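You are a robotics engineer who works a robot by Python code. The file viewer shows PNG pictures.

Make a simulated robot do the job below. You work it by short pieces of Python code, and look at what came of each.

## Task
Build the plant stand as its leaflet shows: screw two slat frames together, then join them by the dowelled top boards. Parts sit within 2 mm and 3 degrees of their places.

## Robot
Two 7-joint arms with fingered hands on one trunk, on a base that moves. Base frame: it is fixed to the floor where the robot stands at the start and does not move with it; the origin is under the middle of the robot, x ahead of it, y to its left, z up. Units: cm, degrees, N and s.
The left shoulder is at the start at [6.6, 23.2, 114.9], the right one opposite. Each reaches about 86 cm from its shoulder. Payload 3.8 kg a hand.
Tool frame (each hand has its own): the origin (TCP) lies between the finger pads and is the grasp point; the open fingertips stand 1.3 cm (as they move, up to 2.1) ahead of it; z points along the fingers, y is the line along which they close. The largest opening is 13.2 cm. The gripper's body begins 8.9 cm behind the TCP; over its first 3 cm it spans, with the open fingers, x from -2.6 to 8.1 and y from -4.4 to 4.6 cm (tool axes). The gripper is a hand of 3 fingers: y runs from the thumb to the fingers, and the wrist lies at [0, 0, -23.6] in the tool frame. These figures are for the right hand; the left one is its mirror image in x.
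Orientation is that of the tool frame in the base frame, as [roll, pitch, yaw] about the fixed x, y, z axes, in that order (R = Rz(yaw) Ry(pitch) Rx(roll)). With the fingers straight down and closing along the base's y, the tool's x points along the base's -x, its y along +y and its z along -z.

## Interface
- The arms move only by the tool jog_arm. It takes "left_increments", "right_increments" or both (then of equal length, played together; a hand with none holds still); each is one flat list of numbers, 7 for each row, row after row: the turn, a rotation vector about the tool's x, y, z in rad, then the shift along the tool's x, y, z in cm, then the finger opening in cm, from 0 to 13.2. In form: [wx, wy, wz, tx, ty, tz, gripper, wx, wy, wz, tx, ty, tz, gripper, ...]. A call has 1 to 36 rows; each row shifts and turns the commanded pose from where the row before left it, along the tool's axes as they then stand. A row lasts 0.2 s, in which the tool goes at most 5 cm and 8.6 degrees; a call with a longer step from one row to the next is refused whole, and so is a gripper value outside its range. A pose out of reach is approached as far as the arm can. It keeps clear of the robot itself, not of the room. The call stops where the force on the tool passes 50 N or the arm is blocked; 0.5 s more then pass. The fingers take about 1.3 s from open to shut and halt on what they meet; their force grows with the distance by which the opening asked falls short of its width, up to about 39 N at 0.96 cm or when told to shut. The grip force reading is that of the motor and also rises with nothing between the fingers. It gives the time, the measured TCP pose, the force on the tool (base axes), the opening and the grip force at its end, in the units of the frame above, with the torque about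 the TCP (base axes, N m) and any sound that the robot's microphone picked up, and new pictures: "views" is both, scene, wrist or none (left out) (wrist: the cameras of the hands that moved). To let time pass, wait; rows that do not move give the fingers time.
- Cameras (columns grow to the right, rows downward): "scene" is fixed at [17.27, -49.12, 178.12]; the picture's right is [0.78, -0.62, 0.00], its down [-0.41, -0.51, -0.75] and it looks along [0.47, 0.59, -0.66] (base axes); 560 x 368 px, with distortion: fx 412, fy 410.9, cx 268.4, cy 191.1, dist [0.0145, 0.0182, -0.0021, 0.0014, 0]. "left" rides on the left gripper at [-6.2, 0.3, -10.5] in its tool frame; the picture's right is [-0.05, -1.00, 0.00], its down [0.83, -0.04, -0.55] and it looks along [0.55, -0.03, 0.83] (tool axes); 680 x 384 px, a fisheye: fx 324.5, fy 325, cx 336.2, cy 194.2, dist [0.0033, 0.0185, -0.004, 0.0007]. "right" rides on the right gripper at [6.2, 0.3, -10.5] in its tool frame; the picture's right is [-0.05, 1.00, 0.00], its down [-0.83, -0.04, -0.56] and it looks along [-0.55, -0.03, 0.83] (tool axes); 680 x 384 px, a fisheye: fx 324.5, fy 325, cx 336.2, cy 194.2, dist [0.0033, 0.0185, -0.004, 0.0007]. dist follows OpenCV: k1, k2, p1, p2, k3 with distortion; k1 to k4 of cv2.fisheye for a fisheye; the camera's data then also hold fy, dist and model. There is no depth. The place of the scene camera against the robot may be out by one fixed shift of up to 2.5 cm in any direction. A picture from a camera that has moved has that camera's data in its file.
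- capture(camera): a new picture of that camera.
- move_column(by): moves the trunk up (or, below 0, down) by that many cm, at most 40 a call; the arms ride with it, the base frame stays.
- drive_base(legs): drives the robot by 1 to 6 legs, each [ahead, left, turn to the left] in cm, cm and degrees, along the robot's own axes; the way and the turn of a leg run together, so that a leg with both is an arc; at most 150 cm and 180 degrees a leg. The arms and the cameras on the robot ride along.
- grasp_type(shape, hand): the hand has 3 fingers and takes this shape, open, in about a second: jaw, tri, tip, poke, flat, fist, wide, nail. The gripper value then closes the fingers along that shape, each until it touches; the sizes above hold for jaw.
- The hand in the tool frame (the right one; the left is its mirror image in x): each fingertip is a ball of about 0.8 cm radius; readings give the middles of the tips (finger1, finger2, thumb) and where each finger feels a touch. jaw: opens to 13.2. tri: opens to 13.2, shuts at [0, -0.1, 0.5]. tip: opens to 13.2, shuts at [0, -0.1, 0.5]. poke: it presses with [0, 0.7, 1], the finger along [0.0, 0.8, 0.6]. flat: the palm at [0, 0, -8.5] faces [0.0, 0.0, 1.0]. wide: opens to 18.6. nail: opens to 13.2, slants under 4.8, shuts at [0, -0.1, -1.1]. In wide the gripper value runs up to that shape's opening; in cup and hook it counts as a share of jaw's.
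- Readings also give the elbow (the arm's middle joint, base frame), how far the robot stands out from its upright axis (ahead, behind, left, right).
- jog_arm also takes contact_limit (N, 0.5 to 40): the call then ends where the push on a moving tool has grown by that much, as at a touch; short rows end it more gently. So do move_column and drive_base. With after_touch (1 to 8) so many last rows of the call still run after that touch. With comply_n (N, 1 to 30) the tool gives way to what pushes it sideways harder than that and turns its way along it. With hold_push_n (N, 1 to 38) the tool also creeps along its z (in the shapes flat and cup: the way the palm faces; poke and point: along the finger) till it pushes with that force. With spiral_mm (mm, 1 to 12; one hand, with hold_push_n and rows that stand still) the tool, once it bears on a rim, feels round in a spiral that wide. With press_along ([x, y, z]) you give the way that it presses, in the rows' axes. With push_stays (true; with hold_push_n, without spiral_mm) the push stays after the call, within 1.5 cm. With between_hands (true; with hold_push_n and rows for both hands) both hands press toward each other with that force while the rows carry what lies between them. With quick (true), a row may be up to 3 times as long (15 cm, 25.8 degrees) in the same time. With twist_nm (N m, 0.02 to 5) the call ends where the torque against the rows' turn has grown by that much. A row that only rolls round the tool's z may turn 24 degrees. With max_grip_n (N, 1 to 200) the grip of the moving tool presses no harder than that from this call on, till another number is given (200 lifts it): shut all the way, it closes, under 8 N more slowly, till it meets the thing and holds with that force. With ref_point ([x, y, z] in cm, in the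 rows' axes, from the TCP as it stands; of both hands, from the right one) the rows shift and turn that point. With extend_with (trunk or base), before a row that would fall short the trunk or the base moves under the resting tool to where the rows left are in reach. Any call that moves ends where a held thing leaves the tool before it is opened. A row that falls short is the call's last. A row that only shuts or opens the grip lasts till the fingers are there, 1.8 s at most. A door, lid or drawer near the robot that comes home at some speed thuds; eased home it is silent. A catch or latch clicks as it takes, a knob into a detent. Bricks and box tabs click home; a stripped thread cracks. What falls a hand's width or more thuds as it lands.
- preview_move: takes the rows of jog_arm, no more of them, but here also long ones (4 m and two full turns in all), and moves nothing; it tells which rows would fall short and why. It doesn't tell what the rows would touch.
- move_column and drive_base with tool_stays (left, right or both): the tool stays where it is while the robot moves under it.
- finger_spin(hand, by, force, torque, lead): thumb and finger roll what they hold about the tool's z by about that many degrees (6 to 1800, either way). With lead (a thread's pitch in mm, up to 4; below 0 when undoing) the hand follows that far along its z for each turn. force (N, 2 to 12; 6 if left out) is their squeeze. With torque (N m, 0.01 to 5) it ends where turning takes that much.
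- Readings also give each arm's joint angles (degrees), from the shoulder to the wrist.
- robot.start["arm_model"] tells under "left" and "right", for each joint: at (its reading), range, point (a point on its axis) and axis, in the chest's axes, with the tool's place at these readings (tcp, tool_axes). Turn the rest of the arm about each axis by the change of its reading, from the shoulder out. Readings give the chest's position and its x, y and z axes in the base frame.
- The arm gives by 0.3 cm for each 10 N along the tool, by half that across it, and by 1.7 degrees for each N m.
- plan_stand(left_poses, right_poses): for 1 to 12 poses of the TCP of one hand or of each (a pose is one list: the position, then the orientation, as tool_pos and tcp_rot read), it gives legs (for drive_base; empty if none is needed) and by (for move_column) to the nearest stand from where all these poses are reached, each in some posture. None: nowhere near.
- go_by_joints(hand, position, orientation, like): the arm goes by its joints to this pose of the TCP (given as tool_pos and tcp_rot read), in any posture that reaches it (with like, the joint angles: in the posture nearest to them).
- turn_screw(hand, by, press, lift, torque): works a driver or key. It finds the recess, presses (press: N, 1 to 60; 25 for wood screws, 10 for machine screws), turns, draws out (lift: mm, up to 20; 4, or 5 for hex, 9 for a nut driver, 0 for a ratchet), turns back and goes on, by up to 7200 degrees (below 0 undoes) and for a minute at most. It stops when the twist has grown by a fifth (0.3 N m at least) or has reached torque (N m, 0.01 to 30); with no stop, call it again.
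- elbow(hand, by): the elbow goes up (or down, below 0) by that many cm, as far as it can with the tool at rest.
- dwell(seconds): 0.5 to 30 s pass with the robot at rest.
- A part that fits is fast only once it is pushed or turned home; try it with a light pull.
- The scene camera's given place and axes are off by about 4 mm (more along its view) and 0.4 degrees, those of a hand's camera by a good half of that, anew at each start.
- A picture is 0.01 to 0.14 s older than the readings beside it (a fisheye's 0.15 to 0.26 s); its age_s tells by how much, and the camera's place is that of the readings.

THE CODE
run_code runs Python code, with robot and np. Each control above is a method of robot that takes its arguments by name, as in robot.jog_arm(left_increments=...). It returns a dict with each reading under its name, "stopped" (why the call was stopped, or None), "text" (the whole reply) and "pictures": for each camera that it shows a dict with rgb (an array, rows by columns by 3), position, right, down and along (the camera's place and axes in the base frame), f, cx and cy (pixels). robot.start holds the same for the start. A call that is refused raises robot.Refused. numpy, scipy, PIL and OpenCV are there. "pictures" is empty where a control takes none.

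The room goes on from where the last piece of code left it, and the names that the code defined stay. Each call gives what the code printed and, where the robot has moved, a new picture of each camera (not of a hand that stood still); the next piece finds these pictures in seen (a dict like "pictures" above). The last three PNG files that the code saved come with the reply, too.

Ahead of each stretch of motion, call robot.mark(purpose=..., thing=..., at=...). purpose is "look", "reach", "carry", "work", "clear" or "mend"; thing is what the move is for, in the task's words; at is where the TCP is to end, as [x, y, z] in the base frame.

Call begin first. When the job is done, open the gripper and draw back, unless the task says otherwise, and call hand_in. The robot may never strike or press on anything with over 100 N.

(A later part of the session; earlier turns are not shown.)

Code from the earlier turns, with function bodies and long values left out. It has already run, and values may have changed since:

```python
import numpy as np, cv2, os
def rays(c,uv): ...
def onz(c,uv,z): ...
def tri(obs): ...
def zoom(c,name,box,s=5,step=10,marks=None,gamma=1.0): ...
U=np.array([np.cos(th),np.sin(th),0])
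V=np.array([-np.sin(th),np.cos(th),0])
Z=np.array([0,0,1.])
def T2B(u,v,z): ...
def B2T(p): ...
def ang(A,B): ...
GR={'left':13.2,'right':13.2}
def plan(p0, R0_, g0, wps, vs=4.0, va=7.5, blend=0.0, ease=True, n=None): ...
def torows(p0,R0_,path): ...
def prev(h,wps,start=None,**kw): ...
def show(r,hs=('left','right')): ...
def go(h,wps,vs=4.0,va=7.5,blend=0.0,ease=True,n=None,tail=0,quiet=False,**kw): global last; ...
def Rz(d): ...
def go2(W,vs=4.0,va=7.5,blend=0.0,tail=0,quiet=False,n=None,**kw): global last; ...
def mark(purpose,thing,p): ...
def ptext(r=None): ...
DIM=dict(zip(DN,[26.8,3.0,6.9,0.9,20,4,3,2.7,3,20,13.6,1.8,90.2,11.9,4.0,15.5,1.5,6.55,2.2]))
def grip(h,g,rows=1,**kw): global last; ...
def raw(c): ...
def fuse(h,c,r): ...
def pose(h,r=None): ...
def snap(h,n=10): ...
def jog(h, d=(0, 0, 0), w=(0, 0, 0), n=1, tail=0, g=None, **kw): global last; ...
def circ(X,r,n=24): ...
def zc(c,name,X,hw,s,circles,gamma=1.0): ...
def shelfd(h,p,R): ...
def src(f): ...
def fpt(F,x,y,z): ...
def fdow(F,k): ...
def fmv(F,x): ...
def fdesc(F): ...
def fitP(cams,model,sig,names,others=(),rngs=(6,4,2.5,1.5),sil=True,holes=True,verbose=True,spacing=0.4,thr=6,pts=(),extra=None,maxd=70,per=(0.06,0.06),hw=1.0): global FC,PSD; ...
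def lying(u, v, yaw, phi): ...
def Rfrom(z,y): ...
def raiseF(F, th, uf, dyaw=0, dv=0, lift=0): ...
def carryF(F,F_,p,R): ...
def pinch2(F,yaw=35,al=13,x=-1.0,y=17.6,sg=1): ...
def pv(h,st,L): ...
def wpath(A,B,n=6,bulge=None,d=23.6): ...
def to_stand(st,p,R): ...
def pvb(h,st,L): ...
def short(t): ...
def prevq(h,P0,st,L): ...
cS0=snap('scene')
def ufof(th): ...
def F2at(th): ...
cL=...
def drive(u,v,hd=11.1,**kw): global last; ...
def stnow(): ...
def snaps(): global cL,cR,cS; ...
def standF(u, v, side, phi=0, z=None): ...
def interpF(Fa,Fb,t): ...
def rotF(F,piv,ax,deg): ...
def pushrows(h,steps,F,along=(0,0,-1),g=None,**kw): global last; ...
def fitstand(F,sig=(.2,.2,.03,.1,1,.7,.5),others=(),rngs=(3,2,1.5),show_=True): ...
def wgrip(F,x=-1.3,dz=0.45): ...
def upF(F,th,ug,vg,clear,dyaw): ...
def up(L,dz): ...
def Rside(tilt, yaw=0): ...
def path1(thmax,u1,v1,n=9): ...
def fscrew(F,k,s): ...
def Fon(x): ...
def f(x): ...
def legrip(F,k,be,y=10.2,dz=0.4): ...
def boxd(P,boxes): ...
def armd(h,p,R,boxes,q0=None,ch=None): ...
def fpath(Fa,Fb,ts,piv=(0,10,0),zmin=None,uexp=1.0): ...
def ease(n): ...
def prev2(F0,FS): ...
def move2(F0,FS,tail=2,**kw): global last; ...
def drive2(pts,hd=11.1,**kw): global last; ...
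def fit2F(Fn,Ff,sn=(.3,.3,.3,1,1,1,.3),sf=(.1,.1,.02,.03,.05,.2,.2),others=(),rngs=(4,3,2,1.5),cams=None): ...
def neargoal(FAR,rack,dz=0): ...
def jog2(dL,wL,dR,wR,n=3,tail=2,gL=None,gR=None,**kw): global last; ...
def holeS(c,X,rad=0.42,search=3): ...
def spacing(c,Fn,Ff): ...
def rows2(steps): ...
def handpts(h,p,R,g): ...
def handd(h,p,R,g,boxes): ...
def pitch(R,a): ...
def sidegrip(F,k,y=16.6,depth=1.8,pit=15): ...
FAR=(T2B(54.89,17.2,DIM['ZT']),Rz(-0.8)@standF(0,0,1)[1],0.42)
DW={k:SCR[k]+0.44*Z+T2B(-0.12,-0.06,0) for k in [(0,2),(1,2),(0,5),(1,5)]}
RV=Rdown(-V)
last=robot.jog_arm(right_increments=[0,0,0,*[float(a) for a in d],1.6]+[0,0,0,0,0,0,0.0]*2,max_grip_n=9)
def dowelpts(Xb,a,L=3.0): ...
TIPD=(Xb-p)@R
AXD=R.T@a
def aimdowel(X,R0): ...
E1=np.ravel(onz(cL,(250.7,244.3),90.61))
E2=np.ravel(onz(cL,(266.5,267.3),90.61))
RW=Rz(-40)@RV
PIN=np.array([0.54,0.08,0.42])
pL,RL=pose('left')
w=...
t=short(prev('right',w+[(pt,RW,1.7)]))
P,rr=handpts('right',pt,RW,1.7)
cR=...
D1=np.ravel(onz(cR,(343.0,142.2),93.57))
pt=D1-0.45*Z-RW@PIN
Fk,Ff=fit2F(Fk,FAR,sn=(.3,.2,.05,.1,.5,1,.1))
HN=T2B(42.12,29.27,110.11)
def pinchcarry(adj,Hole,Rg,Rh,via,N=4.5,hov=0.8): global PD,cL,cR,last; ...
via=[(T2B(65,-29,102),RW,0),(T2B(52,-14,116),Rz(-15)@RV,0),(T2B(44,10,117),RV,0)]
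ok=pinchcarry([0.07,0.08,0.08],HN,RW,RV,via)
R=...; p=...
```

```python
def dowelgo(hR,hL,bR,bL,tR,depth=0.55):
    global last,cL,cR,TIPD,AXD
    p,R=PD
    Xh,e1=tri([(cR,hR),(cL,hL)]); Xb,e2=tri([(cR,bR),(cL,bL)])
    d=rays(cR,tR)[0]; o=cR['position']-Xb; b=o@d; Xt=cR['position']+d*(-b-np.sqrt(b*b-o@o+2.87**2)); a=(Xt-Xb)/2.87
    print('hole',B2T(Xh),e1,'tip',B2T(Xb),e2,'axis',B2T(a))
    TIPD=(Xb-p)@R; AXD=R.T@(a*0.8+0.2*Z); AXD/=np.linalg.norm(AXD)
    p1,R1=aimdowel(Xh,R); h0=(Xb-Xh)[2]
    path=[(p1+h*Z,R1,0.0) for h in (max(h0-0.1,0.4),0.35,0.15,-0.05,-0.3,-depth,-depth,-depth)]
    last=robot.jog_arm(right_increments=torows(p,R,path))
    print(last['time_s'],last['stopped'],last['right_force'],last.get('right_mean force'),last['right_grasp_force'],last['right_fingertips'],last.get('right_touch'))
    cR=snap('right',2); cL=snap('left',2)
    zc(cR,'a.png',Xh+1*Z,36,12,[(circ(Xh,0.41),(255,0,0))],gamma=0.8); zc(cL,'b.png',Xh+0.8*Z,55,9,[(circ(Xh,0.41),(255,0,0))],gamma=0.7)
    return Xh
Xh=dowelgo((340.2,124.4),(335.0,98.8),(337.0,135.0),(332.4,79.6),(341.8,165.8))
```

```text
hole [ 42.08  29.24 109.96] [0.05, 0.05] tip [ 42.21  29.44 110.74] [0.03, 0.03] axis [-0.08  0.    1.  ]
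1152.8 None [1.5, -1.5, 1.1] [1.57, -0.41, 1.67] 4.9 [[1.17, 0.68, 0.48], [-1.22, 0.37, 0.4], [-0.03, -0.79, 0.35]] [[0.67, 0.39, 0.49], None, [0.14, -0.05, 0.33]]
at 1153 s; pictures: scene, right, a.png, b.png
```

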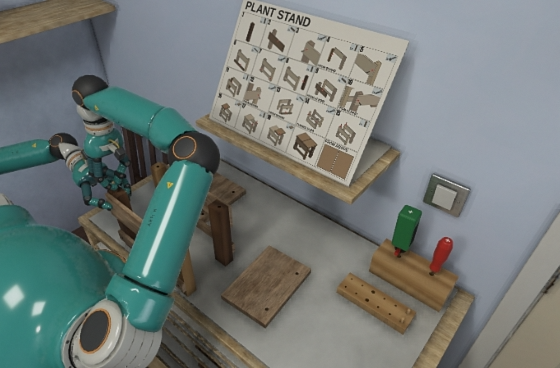

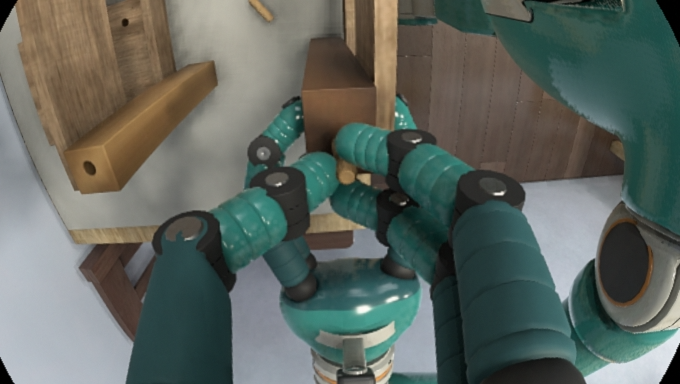

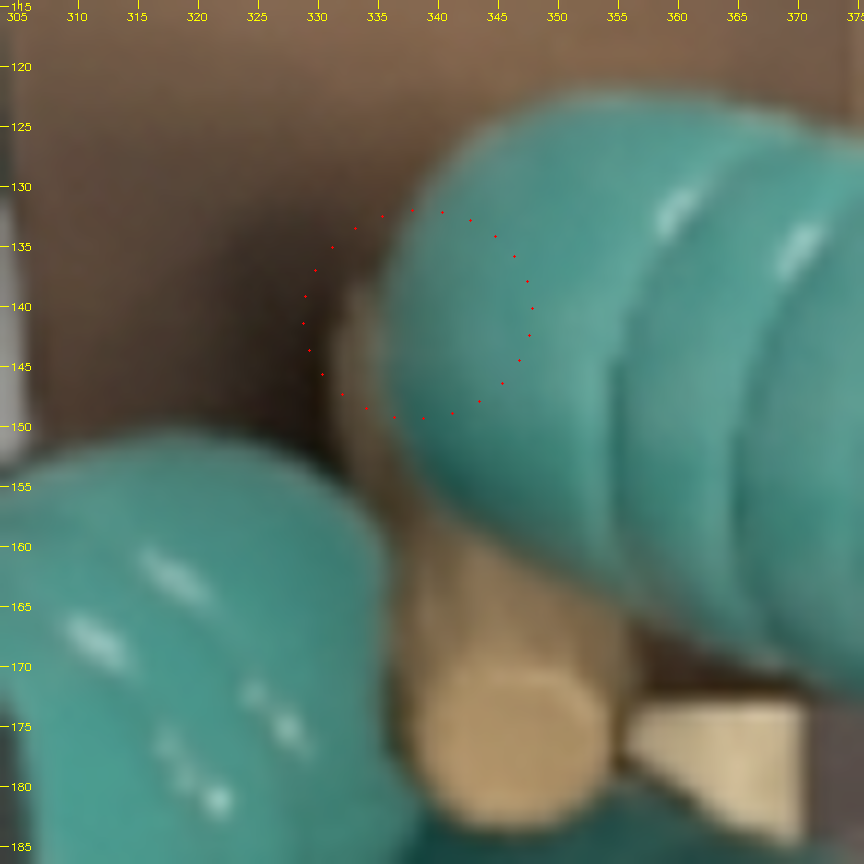

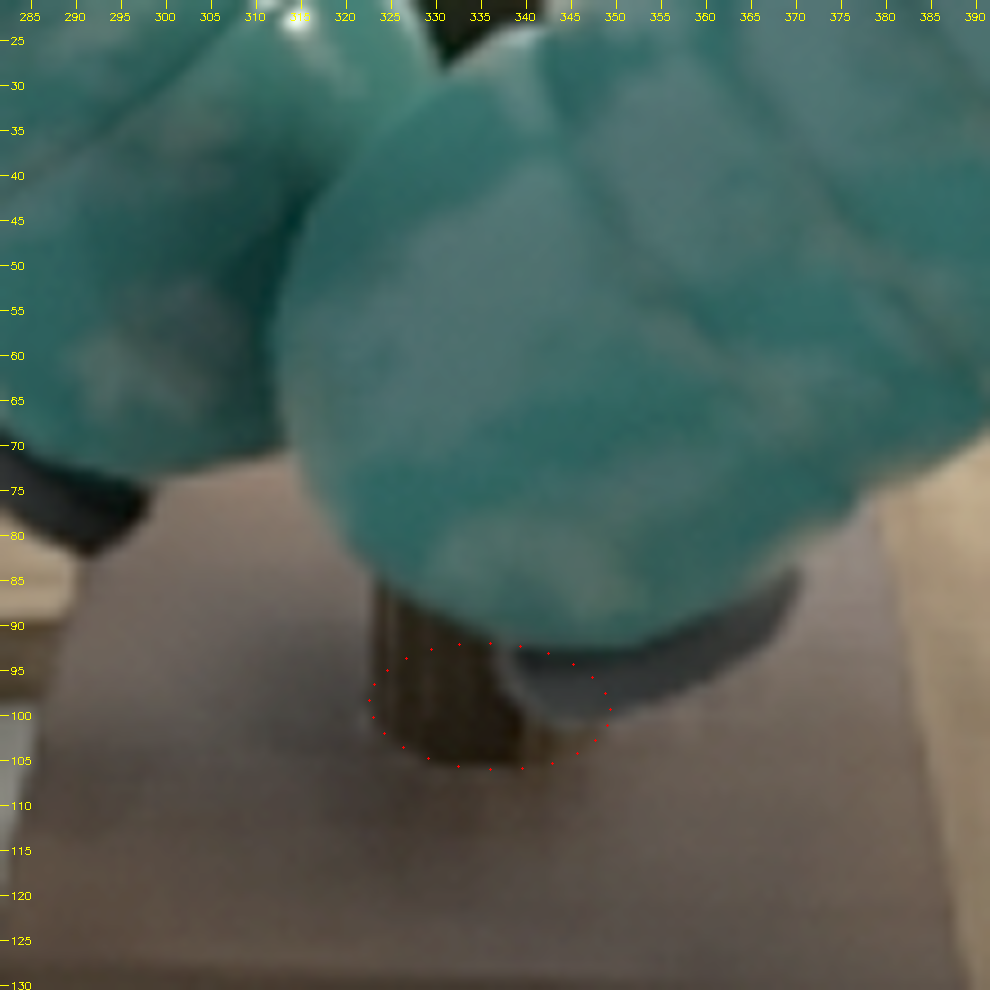

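```python
p,R=pose('right')
HN=T2B(42.09,29.26,110.11)
TH=np.array([0.0,-1.75,0.4])
pp=HN+(2.87+0.85+0.35)*Z-RV@TH
mark('work','dowel',pp-1.8*Z)
grip('right',1.7,rows=1)
r=go('right',[(np.r_[p[:2],pp[2]],R,1.7),(pp,RV,1.7)],vs=1.2,blend=0.3,tail=2)
cR=snap('right',3); cL=snap('left',3); p,R=pose('right'); print(last['right_fingertips'])
Xt=HN+2.5*Z
cs=[(circ(HN,0.41),(255,0,0)),(circ(HN+2.5*Z,0.29),(255,255,0)),(circ(HN+1.5*Z,0.4),(0,255,0))]
zc(cR,'a.png',HN+1.5*Z,45,10,cs,gamma=0.8); zc(cL,'b.png',HN+1.4*Z,60,8,cs,gamma=0.7)
```

```text
right grip 1.74 0.1 F [-0.5, 0.5, -0.1] tips [[1.2, 1.68, 0.55], [-1.2, 1.63, 0.47], [0.04, -1.75, 0.39]] 
left_touch: [[-1.19, 1.9, 0.48], [1.13, 2.02, 0.46], [-0.01, -1.97, 0.31]]
stops so far: 1, the hardest at 83 N
right T [ 40.47  29.21 114.47] rot [-179.6, 0.0, -79.1] F [1.0, -0.4, -0.4] w 1.74 gf 0.1 J [144.5, 20.8, -70.4, 87.2, -55.5, 93.5, 101.7]
  err [ 0.09 -0.06 -0.15] 0.32 t 1158.1
[[1.2, 1.68, 0.55], [-1.2, 1.63, 0.47], [0.04, -1.75, 0.39]]
at 1159 s; pictures: scene, right, a.png, b.png
```

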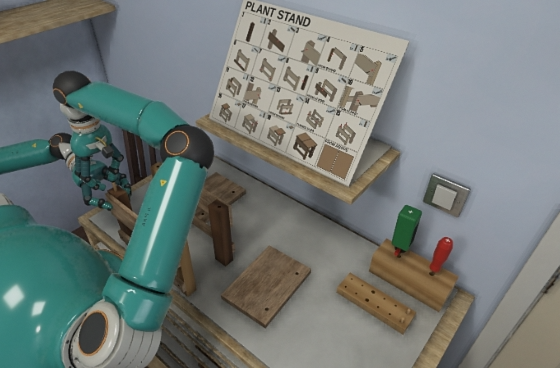

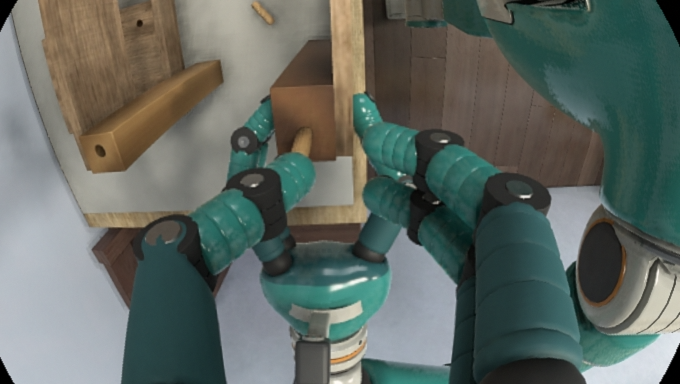

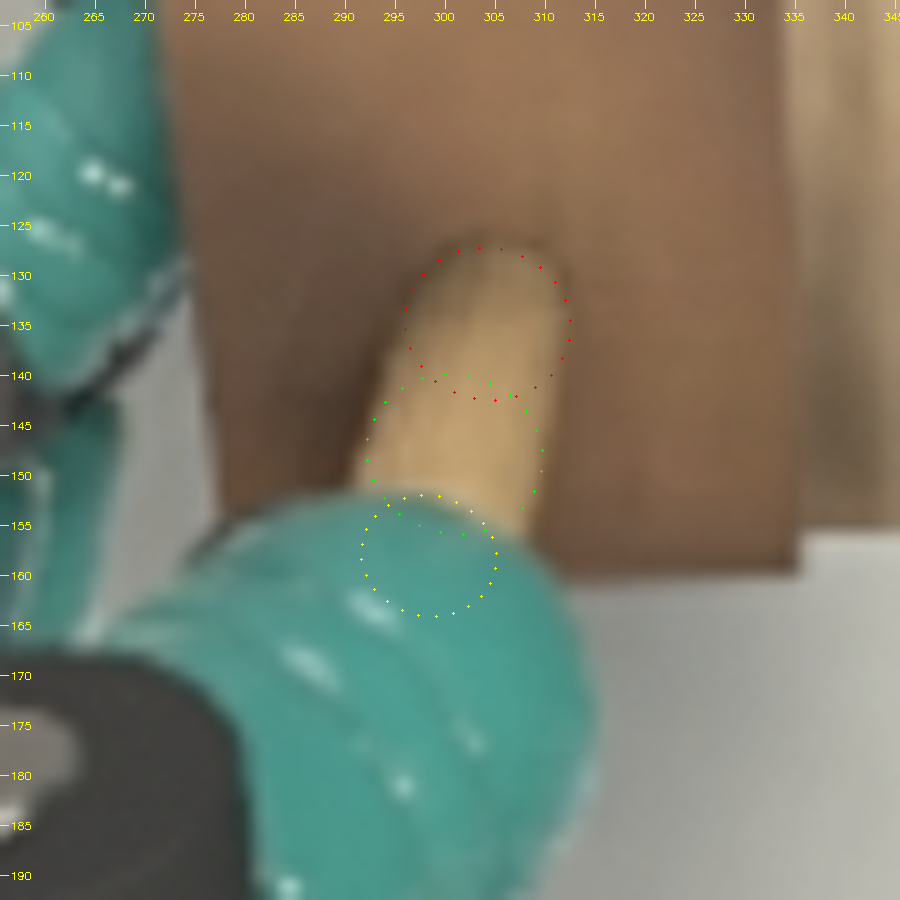

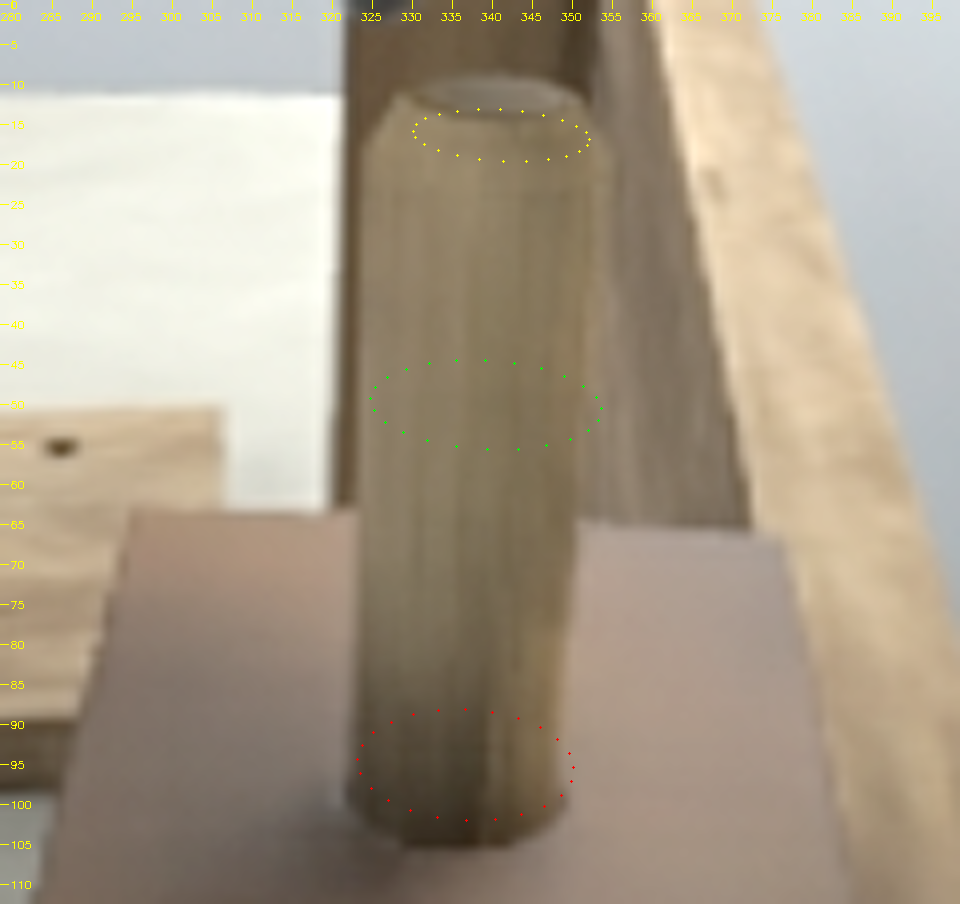

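```python
p,R=pose('right')
def dowelview(H):
    global cR,cL
    cR=snap('right',3); cL=snap('left',3)
    cs=[(circ(H,0.41),(255,0,0))]+[(circ(H+h*Z,0.29),(255,255,0)) for h in (1.5,2.5)]
    zc(cR,'a.png',H+1.5*Z,45,8,cs,gamma=0.8); zc(cL,'b.png',H+1.4*Z,60,7,cs,gamma=0.7)
r=go('right',[(p+T2B(-0.1,0.04,-0.15),R,1.7),(p+T2B(-0.1,0.04,-2.0),R,1.7)],vs=0.2,ease=False,tail=2,contact_limit=12)
print(last.get('right_mean force'),last['right_fingertips'],last.get('right_touch')); ptext()
dowelview(HN)
```

```text
STOPPED stopped in row 10 (right hand): the force on the tool changed by as much as was asked; the commanded pose now lies on the row's line, as far along as the tool got
right T [ 40.5   29.23 113.54] rot [-179.1, 0.3, -79.0] F [0.7, -0.5, -0.3] w 1.74 gf 0.1 J [144.1, 20.8, -70.9, 88.6, -56.4, 92.3, 102.5]
  err [ 0.15 -0.02  1.12] 0.56 t 1163.9
None [[1.2, 1.68, 0.55], [-1.2, 1.63, 0.47], [0.01, -1.88, 0.48]] None
left_touch: [[-1.21, 1.9, 0.56], [1.11, 1.88, 0.51], [-0.01, -1.95, 0.27]]
stops so far: 1, the hardest at 83 N
stopped in row 10 (right hand): the force on the tool changed by as much as was asked; the commanded pose now lies on the row's line, as far along as the tool got
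at 1165 s; pictures: scene, right, a.png, b.png
```

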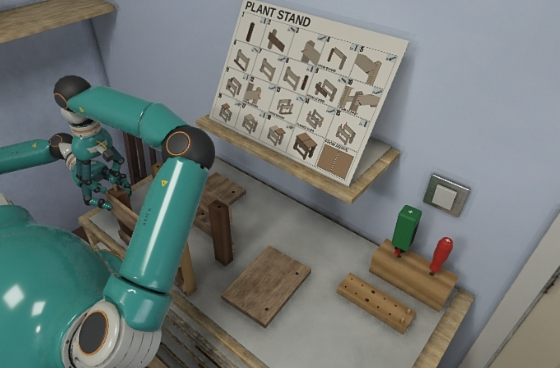

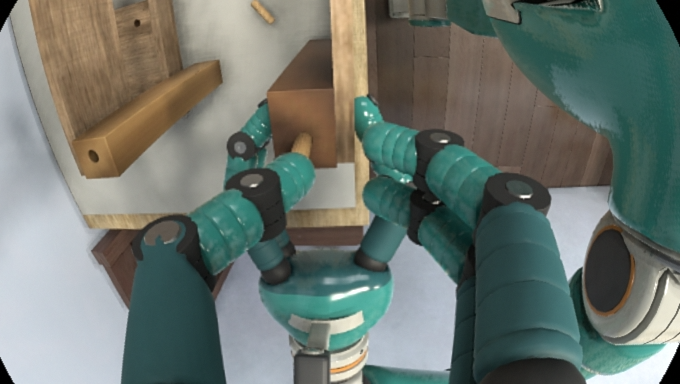

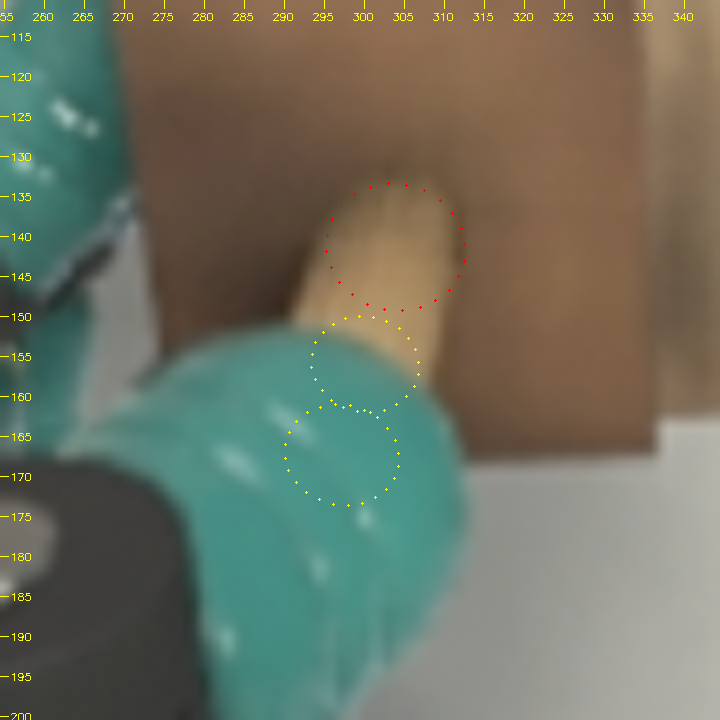

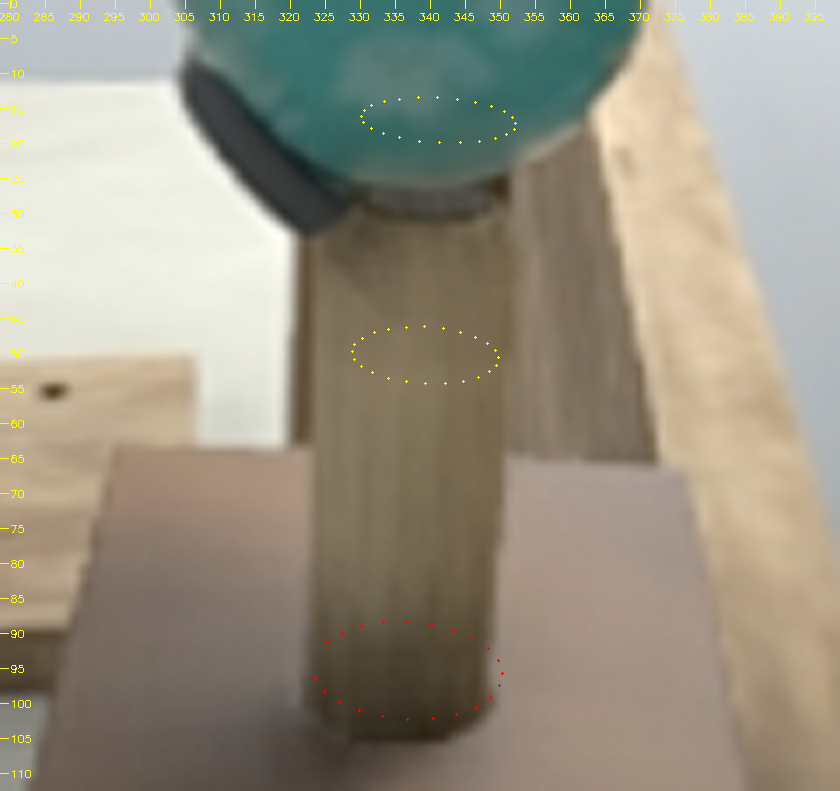

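```python
p,R=pose('right')
r=go('right',[(p+T2B(-0.04,0,-2.4),R,1.7)],vs=0.25,ease=False,tail=2,contact_limit=35)
print(last.get('right_mean force'),last['right_fingertips'],last.get('right_touch')); ptext()
dowelview(HN)
```

```text
right T [ 40.5   29.4  112.57] rot [-178.3, 0.5, -79.3] F [4.5, -0.7, 31.0] w 1.74 gf 0.1 J [143.5, 20.8, -71.5, 90.3, -57.8, 90.7, 103.7]
  err [0.03 0.17 1.44] 0.99 t 1169.6
[4.54, 0.58, 30.55] [[1.2, 1.68, 0.55], [-1.2, 1.63, 0.47], [-0.07, -1.56, 0.22]] [None, None, [0.04, -1.63, 1.18]]
left_touch: [[-1.23, 1.86, 0.45], [1.16, 1.86, 0.44], [0.02, -1.96, 0.27]]
right_touch: [-, -, [0.04, -1.63, 1.18]]
stops so far: 1, the hardest at 83 N
at 1171 s; pictures: scene, right, a.png, b.png
```

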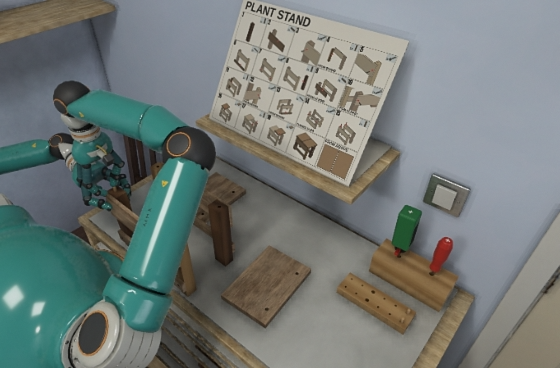

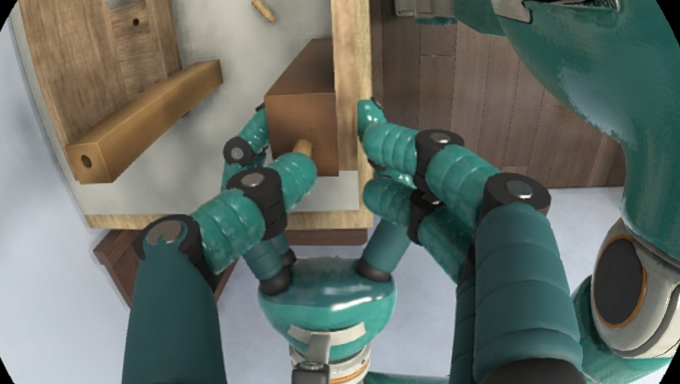

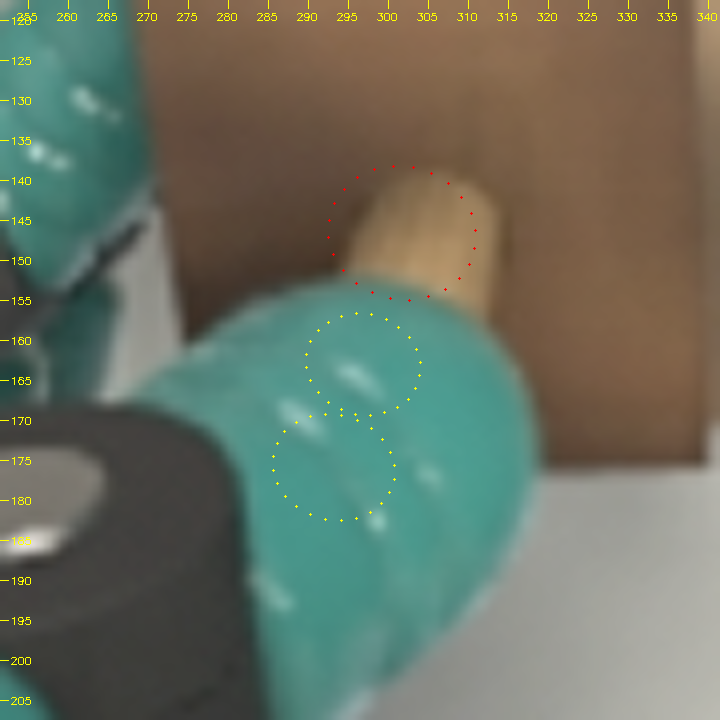

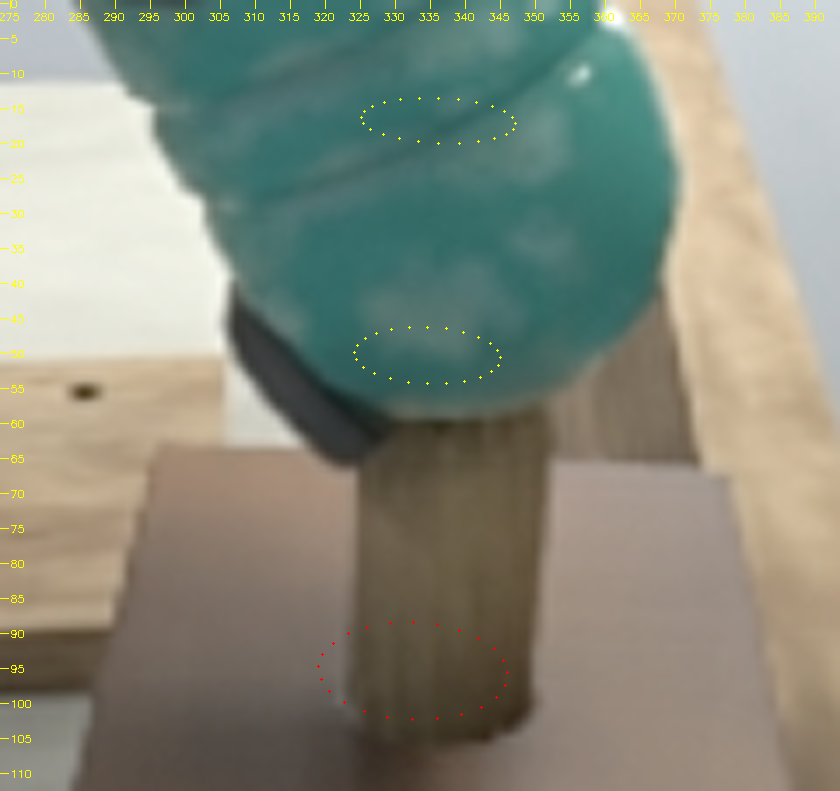

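```python
z0=pose('right')[0][2]
jog('right',(0.06,0,-0.4),n=2,tail=3); print(last.get('right_mean force'),last['right_fingertips'],last.get('right_touch'),'sank',z0-pose('right')[0][2]); ptext()
```

```text
right T [ 40.52  29.37 112.49] rot [-178.2, 0.7, -79.3] F [3.0, 0.4, 33.5] w 1.77 gf 0.2 J [143.4, 20.8, -71.7, 90.6, -58.1, 90.5, 103.8]
[3.72, 0.44, 33.78] [[1.2, 1.68, 0.55], [-1.2, 1.63, 0.47], [-0.07, -1.56, 0.22]] [None, None, [-0.05, -1.53, 1.17]] sank 0.13179998485270517
left_touch: [[-1.24, 1.87, 0.55], [1.17, 1.9, 0.39], [0.01, -1.95, 0.42]]
right_touch: [-, -, [-0.05, -1.53, 1.17]]
stops so far: 1, the hardest at 83 N
at 1174 s; pictures: scene
```

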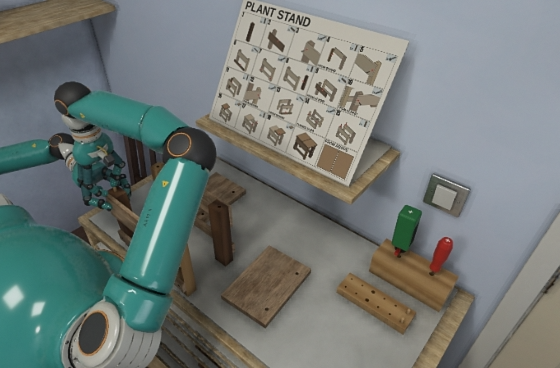

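```python
c0=snap('left',3); z0=pose('right')[0][2]
jog('right',(0.04,0,-0.4),n=2,tail=3); print(last.get('right_mean force'),last['right_fingertips'],last.get('right_touch'),'sank',z0-pose('right')[0][2]); ptext()
c1=snap('left',3)
zoom(c0,'a.png',(300,30,380,115),7,5,gamma=0.7); zoom(c1,'b.png',(300,30,380,115),7,5,gamma=0.7)
```

```text
right T [ 40.49  29.3  112.24] rot [-178.1, 0.8, -79.3] F [3.6, -0.3, 37.1] w 1.77 gf 0.1 J [143.3, 20.8, -71.8, 91.0, -58.3, 90.2, 104.0]
[3.03, -0.35, 37.5] [[1.2, 1.68, 0.55], [-1.2, 1.63, 0.47], [0.0, -1.68, 0.3]] [None, None, [0.0, -1.71, 1.18]] sank 0.22546549108207614
left_touch: [[-1.24, 1.93, 0.47], [1.19, 1.95, 0.46], [0.03, -1.96, 0.4]]
right_touch: [-, -, [0.0, -1.71, 1.18]]
stops so far: 1, the hardest at 83 N
at 1178 s; pictures: scene, a.png, b.png
```

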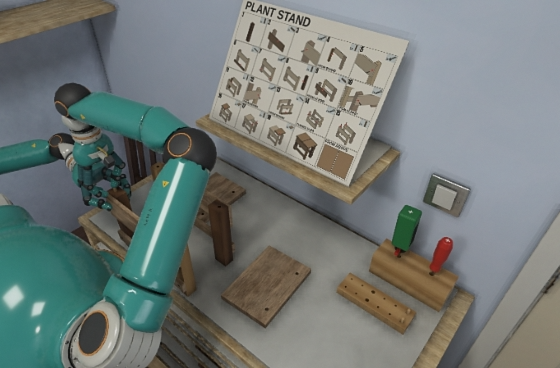

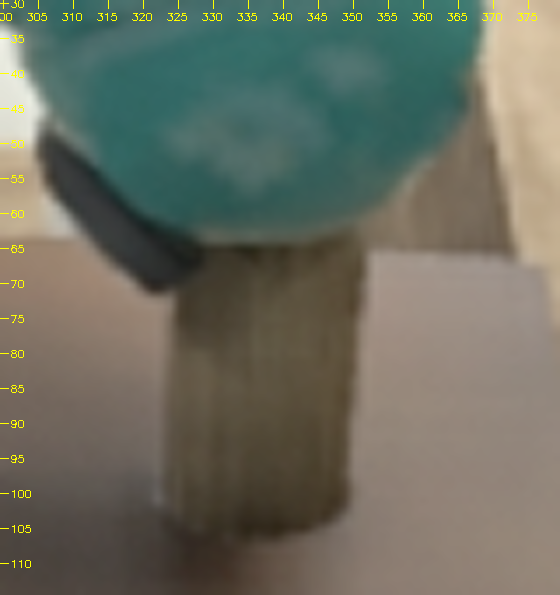

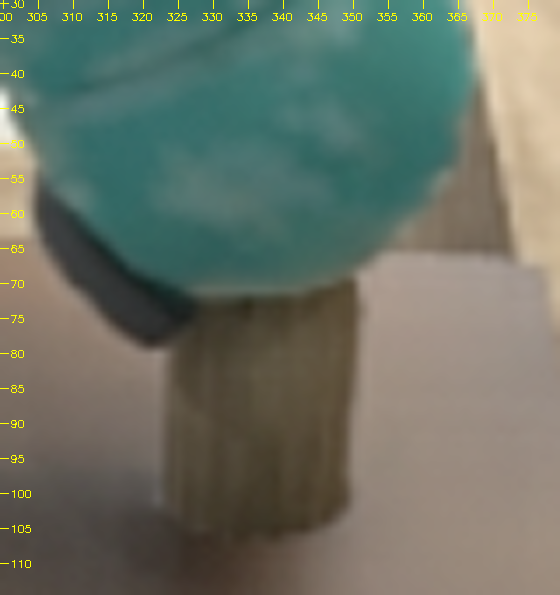

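```python
z0=pose('right')[0][2]
jog('right',(0.03,0,-0.36),n=2,tail=3); print(last.get('right_mean force'),last['right_fingertips'],last.get('right_touch'),'sank',z0-pose('right')[0][2]); ptext()
c2=snap('left',3)
zoom(c2,'b.png',(300,30,380,115),7,5,gamma=0.7)
```

```text
STOPPED stopped in row 5 (right hand): the force on the tool passed its limit at 65 N (the readings are from after the stop); the commanded pose is now the measured one
right T [ 40.78  29.39 111.37] rot [-177.8, 0.4, -79.4] F [0.6, -0.3, 1.4] w 1.59 gf 0.2 J [143.1, 20.6, -72.4, 91.6, -58.9, 89.6, 104.4]
[4.89, -0.37, 36.5] [[1.25, 1.81, 0.48], [-1.2, 1.63, 0.47], [-0.03, -2.46, 0.7]] [None, None, [-0.02, -2.4, 1.47]] sank 0.790026574793643
left_touch: [[-1.1, 1.65, 0.41], [1.19, 1.71, 0.4], [0.0, -2.13, 0.29]]
right_touch: [-, -, [-0.02, -2.4, 1.47]]
stops so far: 2, the hardest at 83 N
stopped in row 5 (right hand): the force on the tool passed its limit at 65 N (the readings are from after the stop); the commanded pose is now the measured one
at 1182 s; hardest force stop 65 N; pictures: scene, right, b.png
```

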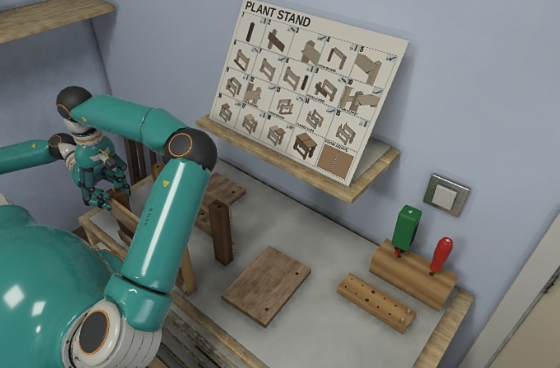

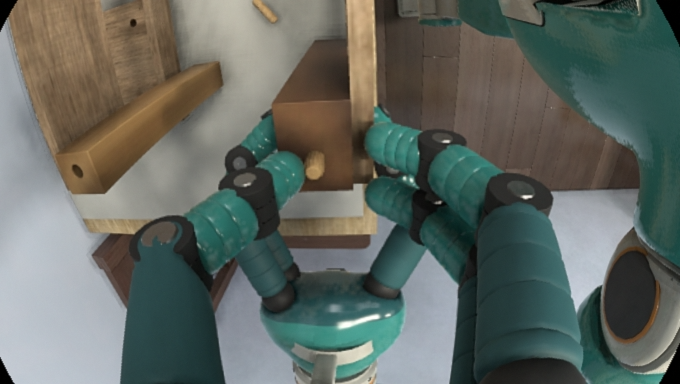

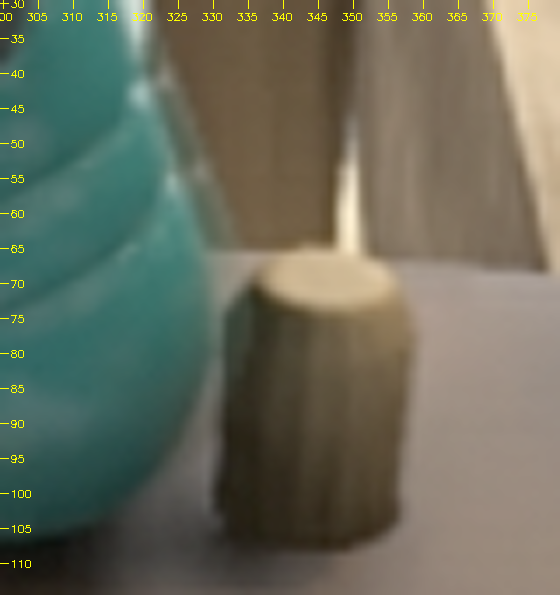

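```python
p,R=pose('right')
mark('clear','dowel',p+4*Z)
r=go('right',[(p+0.5*Z+0.25*U,R,1.8),(p+4*Z+1.2*U+0.3*V,RV,2.5)],vs=1.5,tail=2)
snaps(); Fk,Ff=fit2F(Fk,FAR,sn=(.3,.2,.05,.1,.5,1,.1)); cRc,cLc=FC[0],FC[1]
show(last,('left',))
Hh=fdow(Fk,'D'); Hh[2]=110.11
cs=[(circ(Hh,0.41),(255,0,0)),(circ(Hh+1.0*Z,0.29),(255,255,0))]
zc(cRc,'a.png',Hh+0.5*Z,30,12,cs,gamma=0.8); zc(cLc,'b.png',Hh+0.5*Z,40,10,cs,gamma=0.7)
```

```text
right T [ 41.83  29.74 115.37] rot [179.9, -0.2, -78.7] F [0.5, -0.1, -0.4] w 2.4 gf 0.1 J [144.5, 19.8, -70.5, 82.6, -55.6, 95.5, 98.4]
  err [-0.16  0.07 -0.11] 0.27 t 1186.0
fit [('right', 274, 0.17, 0.93), ('left', 387, 0.17, 0.96), ('scene', 255, 0.18, 0.97)] holes []
 x [ 0.15  0.06  0.04 -0.07 -1.06  0.52 -0.06 -0.01  0.01 -0.02 -0.03 -0.02  0.07 -0.01] sd [0.04 0.04 0.02 0.07 0.05 0.06 0.07 0.04 0.04 0.02 0.03 0.04 0.06 0.07] cam [-0.09 -0.    0.02 -0.02 -0.01 -0.   -0.02 -0.14 -0.   -0.08  0.02 -0.03 -0.04  0.   -0.01  0.   -0.03 -0.  ]
near feet [42.12 17.6  90.3 ]  fx [-0.007, -1.0, 0.002] fy [-0.02, 0.002, 1.0] fz [-1.0, 0.007, -0.02] rack 0.26
far  feet [54.88 17.21 90.19]  fx [0.013, 1.0, -0.0] fy [-0.0, 0.0, 1.0] fz [1.0, -0.013, 0.0] rack 0.41
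  left [ 41.8   29.36 110.24] [ 55.02  29.16 110.15] spacing 13.23
  right [ 41.63   5.76 110.29] [ 54.72   5.57 110.16] spacing 13.10
left T [ 41.66  29.5  106.71] rot [179.1, 75.0, 99.4] F [0.1, -1.1, 1.7] w 3.36 gf 29.8 J [4.7, 78.4, 19.4, 136.0, -33.0, 54.1, -153.0]
at 1190 s; pictures: scene, right, a.png, b.png
```

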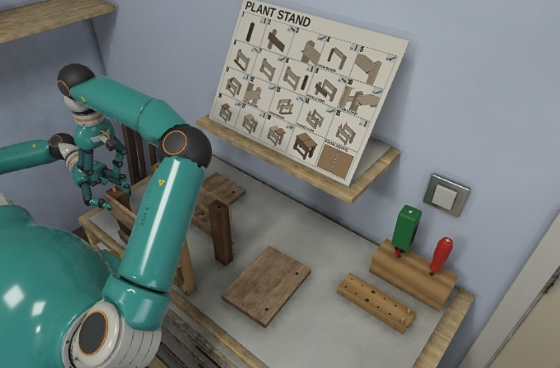

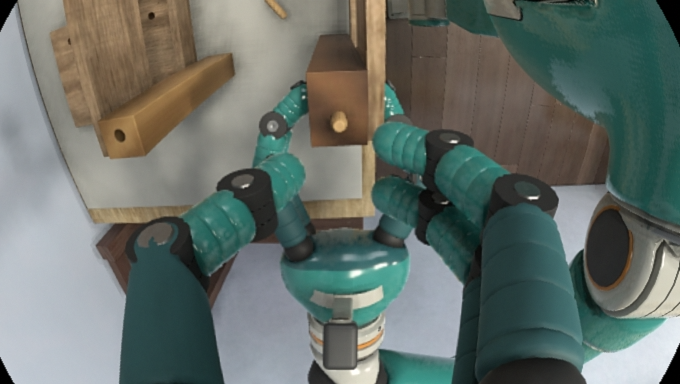

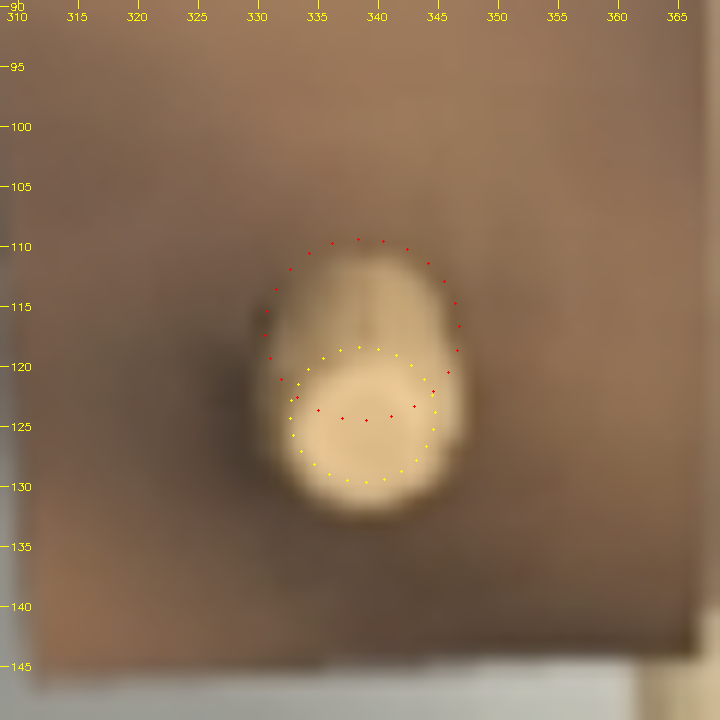

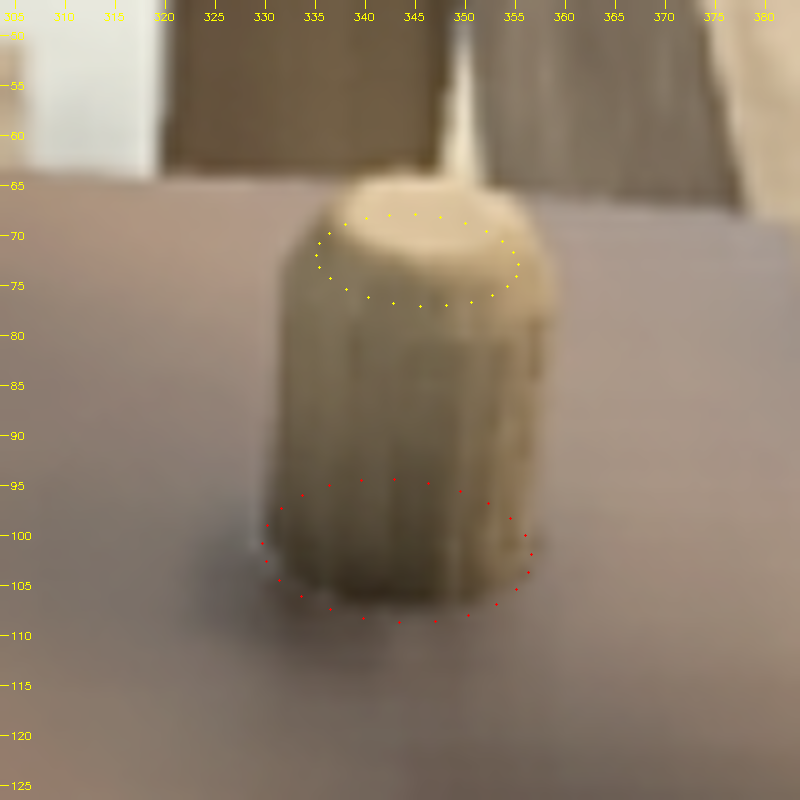

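```python
FAR=(T2B(54.87,17.2,DIM['ZT']),Rz(-0.78)@standF(0,0,1)[1],0.4)
G=neargoal(FAR,0.4); G=(np.r_[G[0][:2],Fk[0][2]-0.04],G[1],Fk[2]); print(fdesc(G))
AL=pose('left'); pl,Rl=carryF(Fk,G,*AL); print(B2T(pl-AL[0]),ang(Rl,AL[1]))
p,R=pose('right')
D2_=DW[(0,5)]+T2B(0.05,0,0); RW2=Rz(-20)@RV
pt=D2_-0.45*Z-RW2@PIN
w=[(T2B(44,10,117.5),RV,2.0),(T2B(53,-14,115),RV,2.0),(T2B(64,-36,102),RW2,1.8),(pt+3.5*Z,RW2,1.7),(pt+1.8*Z,RW2,1.7)]
t=short(prev('right',w+[(pt,RW2,1.7)])); print(t,[round(shelfd('right',*q[:2]),1) for q in w]); P,rr=handpts('right',pt,RW2,1.7); print((B2T(P)[:,0]+rr).max())
if t=='ok':
    mark('reach','dowel',pt)
    r=go2({'right':w,'left':[(AL[0]+0.2*Z,AL[1],0),(pl+0.2*Z,Rl,0),(pl,Rl,0)]},vs=4,blend=0.0,tail=2)
    snaps(); Fk,Ff=fit2F(G,FAR,sn=(.3,.2,.05,.1,.7,1,.1))
    zc(cR,'a.png',D2_,45,10,[(circ(D2_,0.29),(255,255,0)),(circ(D2_-1.37*Z,0.4),(0,255,255))],gamma=0.7)
```

```text
feet [41.87 17.66 90.26]  fx [-0.014, -1.0, 0.0] fy [0.0, 0.0, 1.0] fz [-1.0, 0.014, 0.0] rack 0.26
[ 0.17  0.02 -0.01] 1.2222463270746775
ok [18.5, 9.1, 10.1, 12.9, 12.9]
73.50817570138123
right T [ 67.25 -39.08  95.19] rot [179.6, -0.1, -98.8] F [-0.5, -0.4, 0.5] w 1.81 gf 0.0 J [91.5, 81.4, -72.7, 59.0, -80.9, 90.0, 18.8]
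  err [-0.04 -0.06 -0.1 ] 0.44 t 1197.8
left T [ 41.81  29.56 106.83] rot [-177.3, 74.9, 102.6] F [0.7, -0.4, 1.0] w 3.35 gf 30.3 J [5.8, 78.7, 17.2, 135.1, -32.9, 54.5, -153.1]
  err [-0.02 -0.03  0.08] 0.26 t 1197.8
fit [('right', 48, 0.15, 1.0), ('left', 387, 0.16, 0.94), ('scene', 728, 0.14, 0.97)] holes []
 x [ 0.1  -0.03  0.    0.02 -0.24  0.19 -0.02  0.02 -0.   -0.01 -0.02 -0.    0.02 -0.1 ] sd [0.04 0.04 0.02 0.07 0.05 0.05 0.08 0.04 0.04 0.02 0.03 0.04 0.05 0.11] cam [-0.03  0.03  0.03 -0.   -0.04  0.04 -0.03 -0.11  0.02 -0.07  0.07 -0.03 -0.03 -0.   -0.01  0.   -0.02 -0.01]
near feet [41.97 17.62 90.26]  fx [-0.01, -1.0, -0.0] fy [-0.004, -0.0, 1.0] fz [-1.0, 0.01, -0.004] rack 0.24
far  feet [54.89 17.2  90.2 ]  fx [0.013, 1.0, -0.0] fy [-0.0, 0.0, 1.0] fz [1.0, -0.013, 0.0] rack 0.30
  left [ 42.01  29.33 110.23] [ 55.05  29.11 110.16] spacing 13.04
  right [ 41.77   5.74 110.22] [ 54.73   5.52 110.17] spacing 12.97
at 1202 s; pictures: scene, right, left, a.png
```

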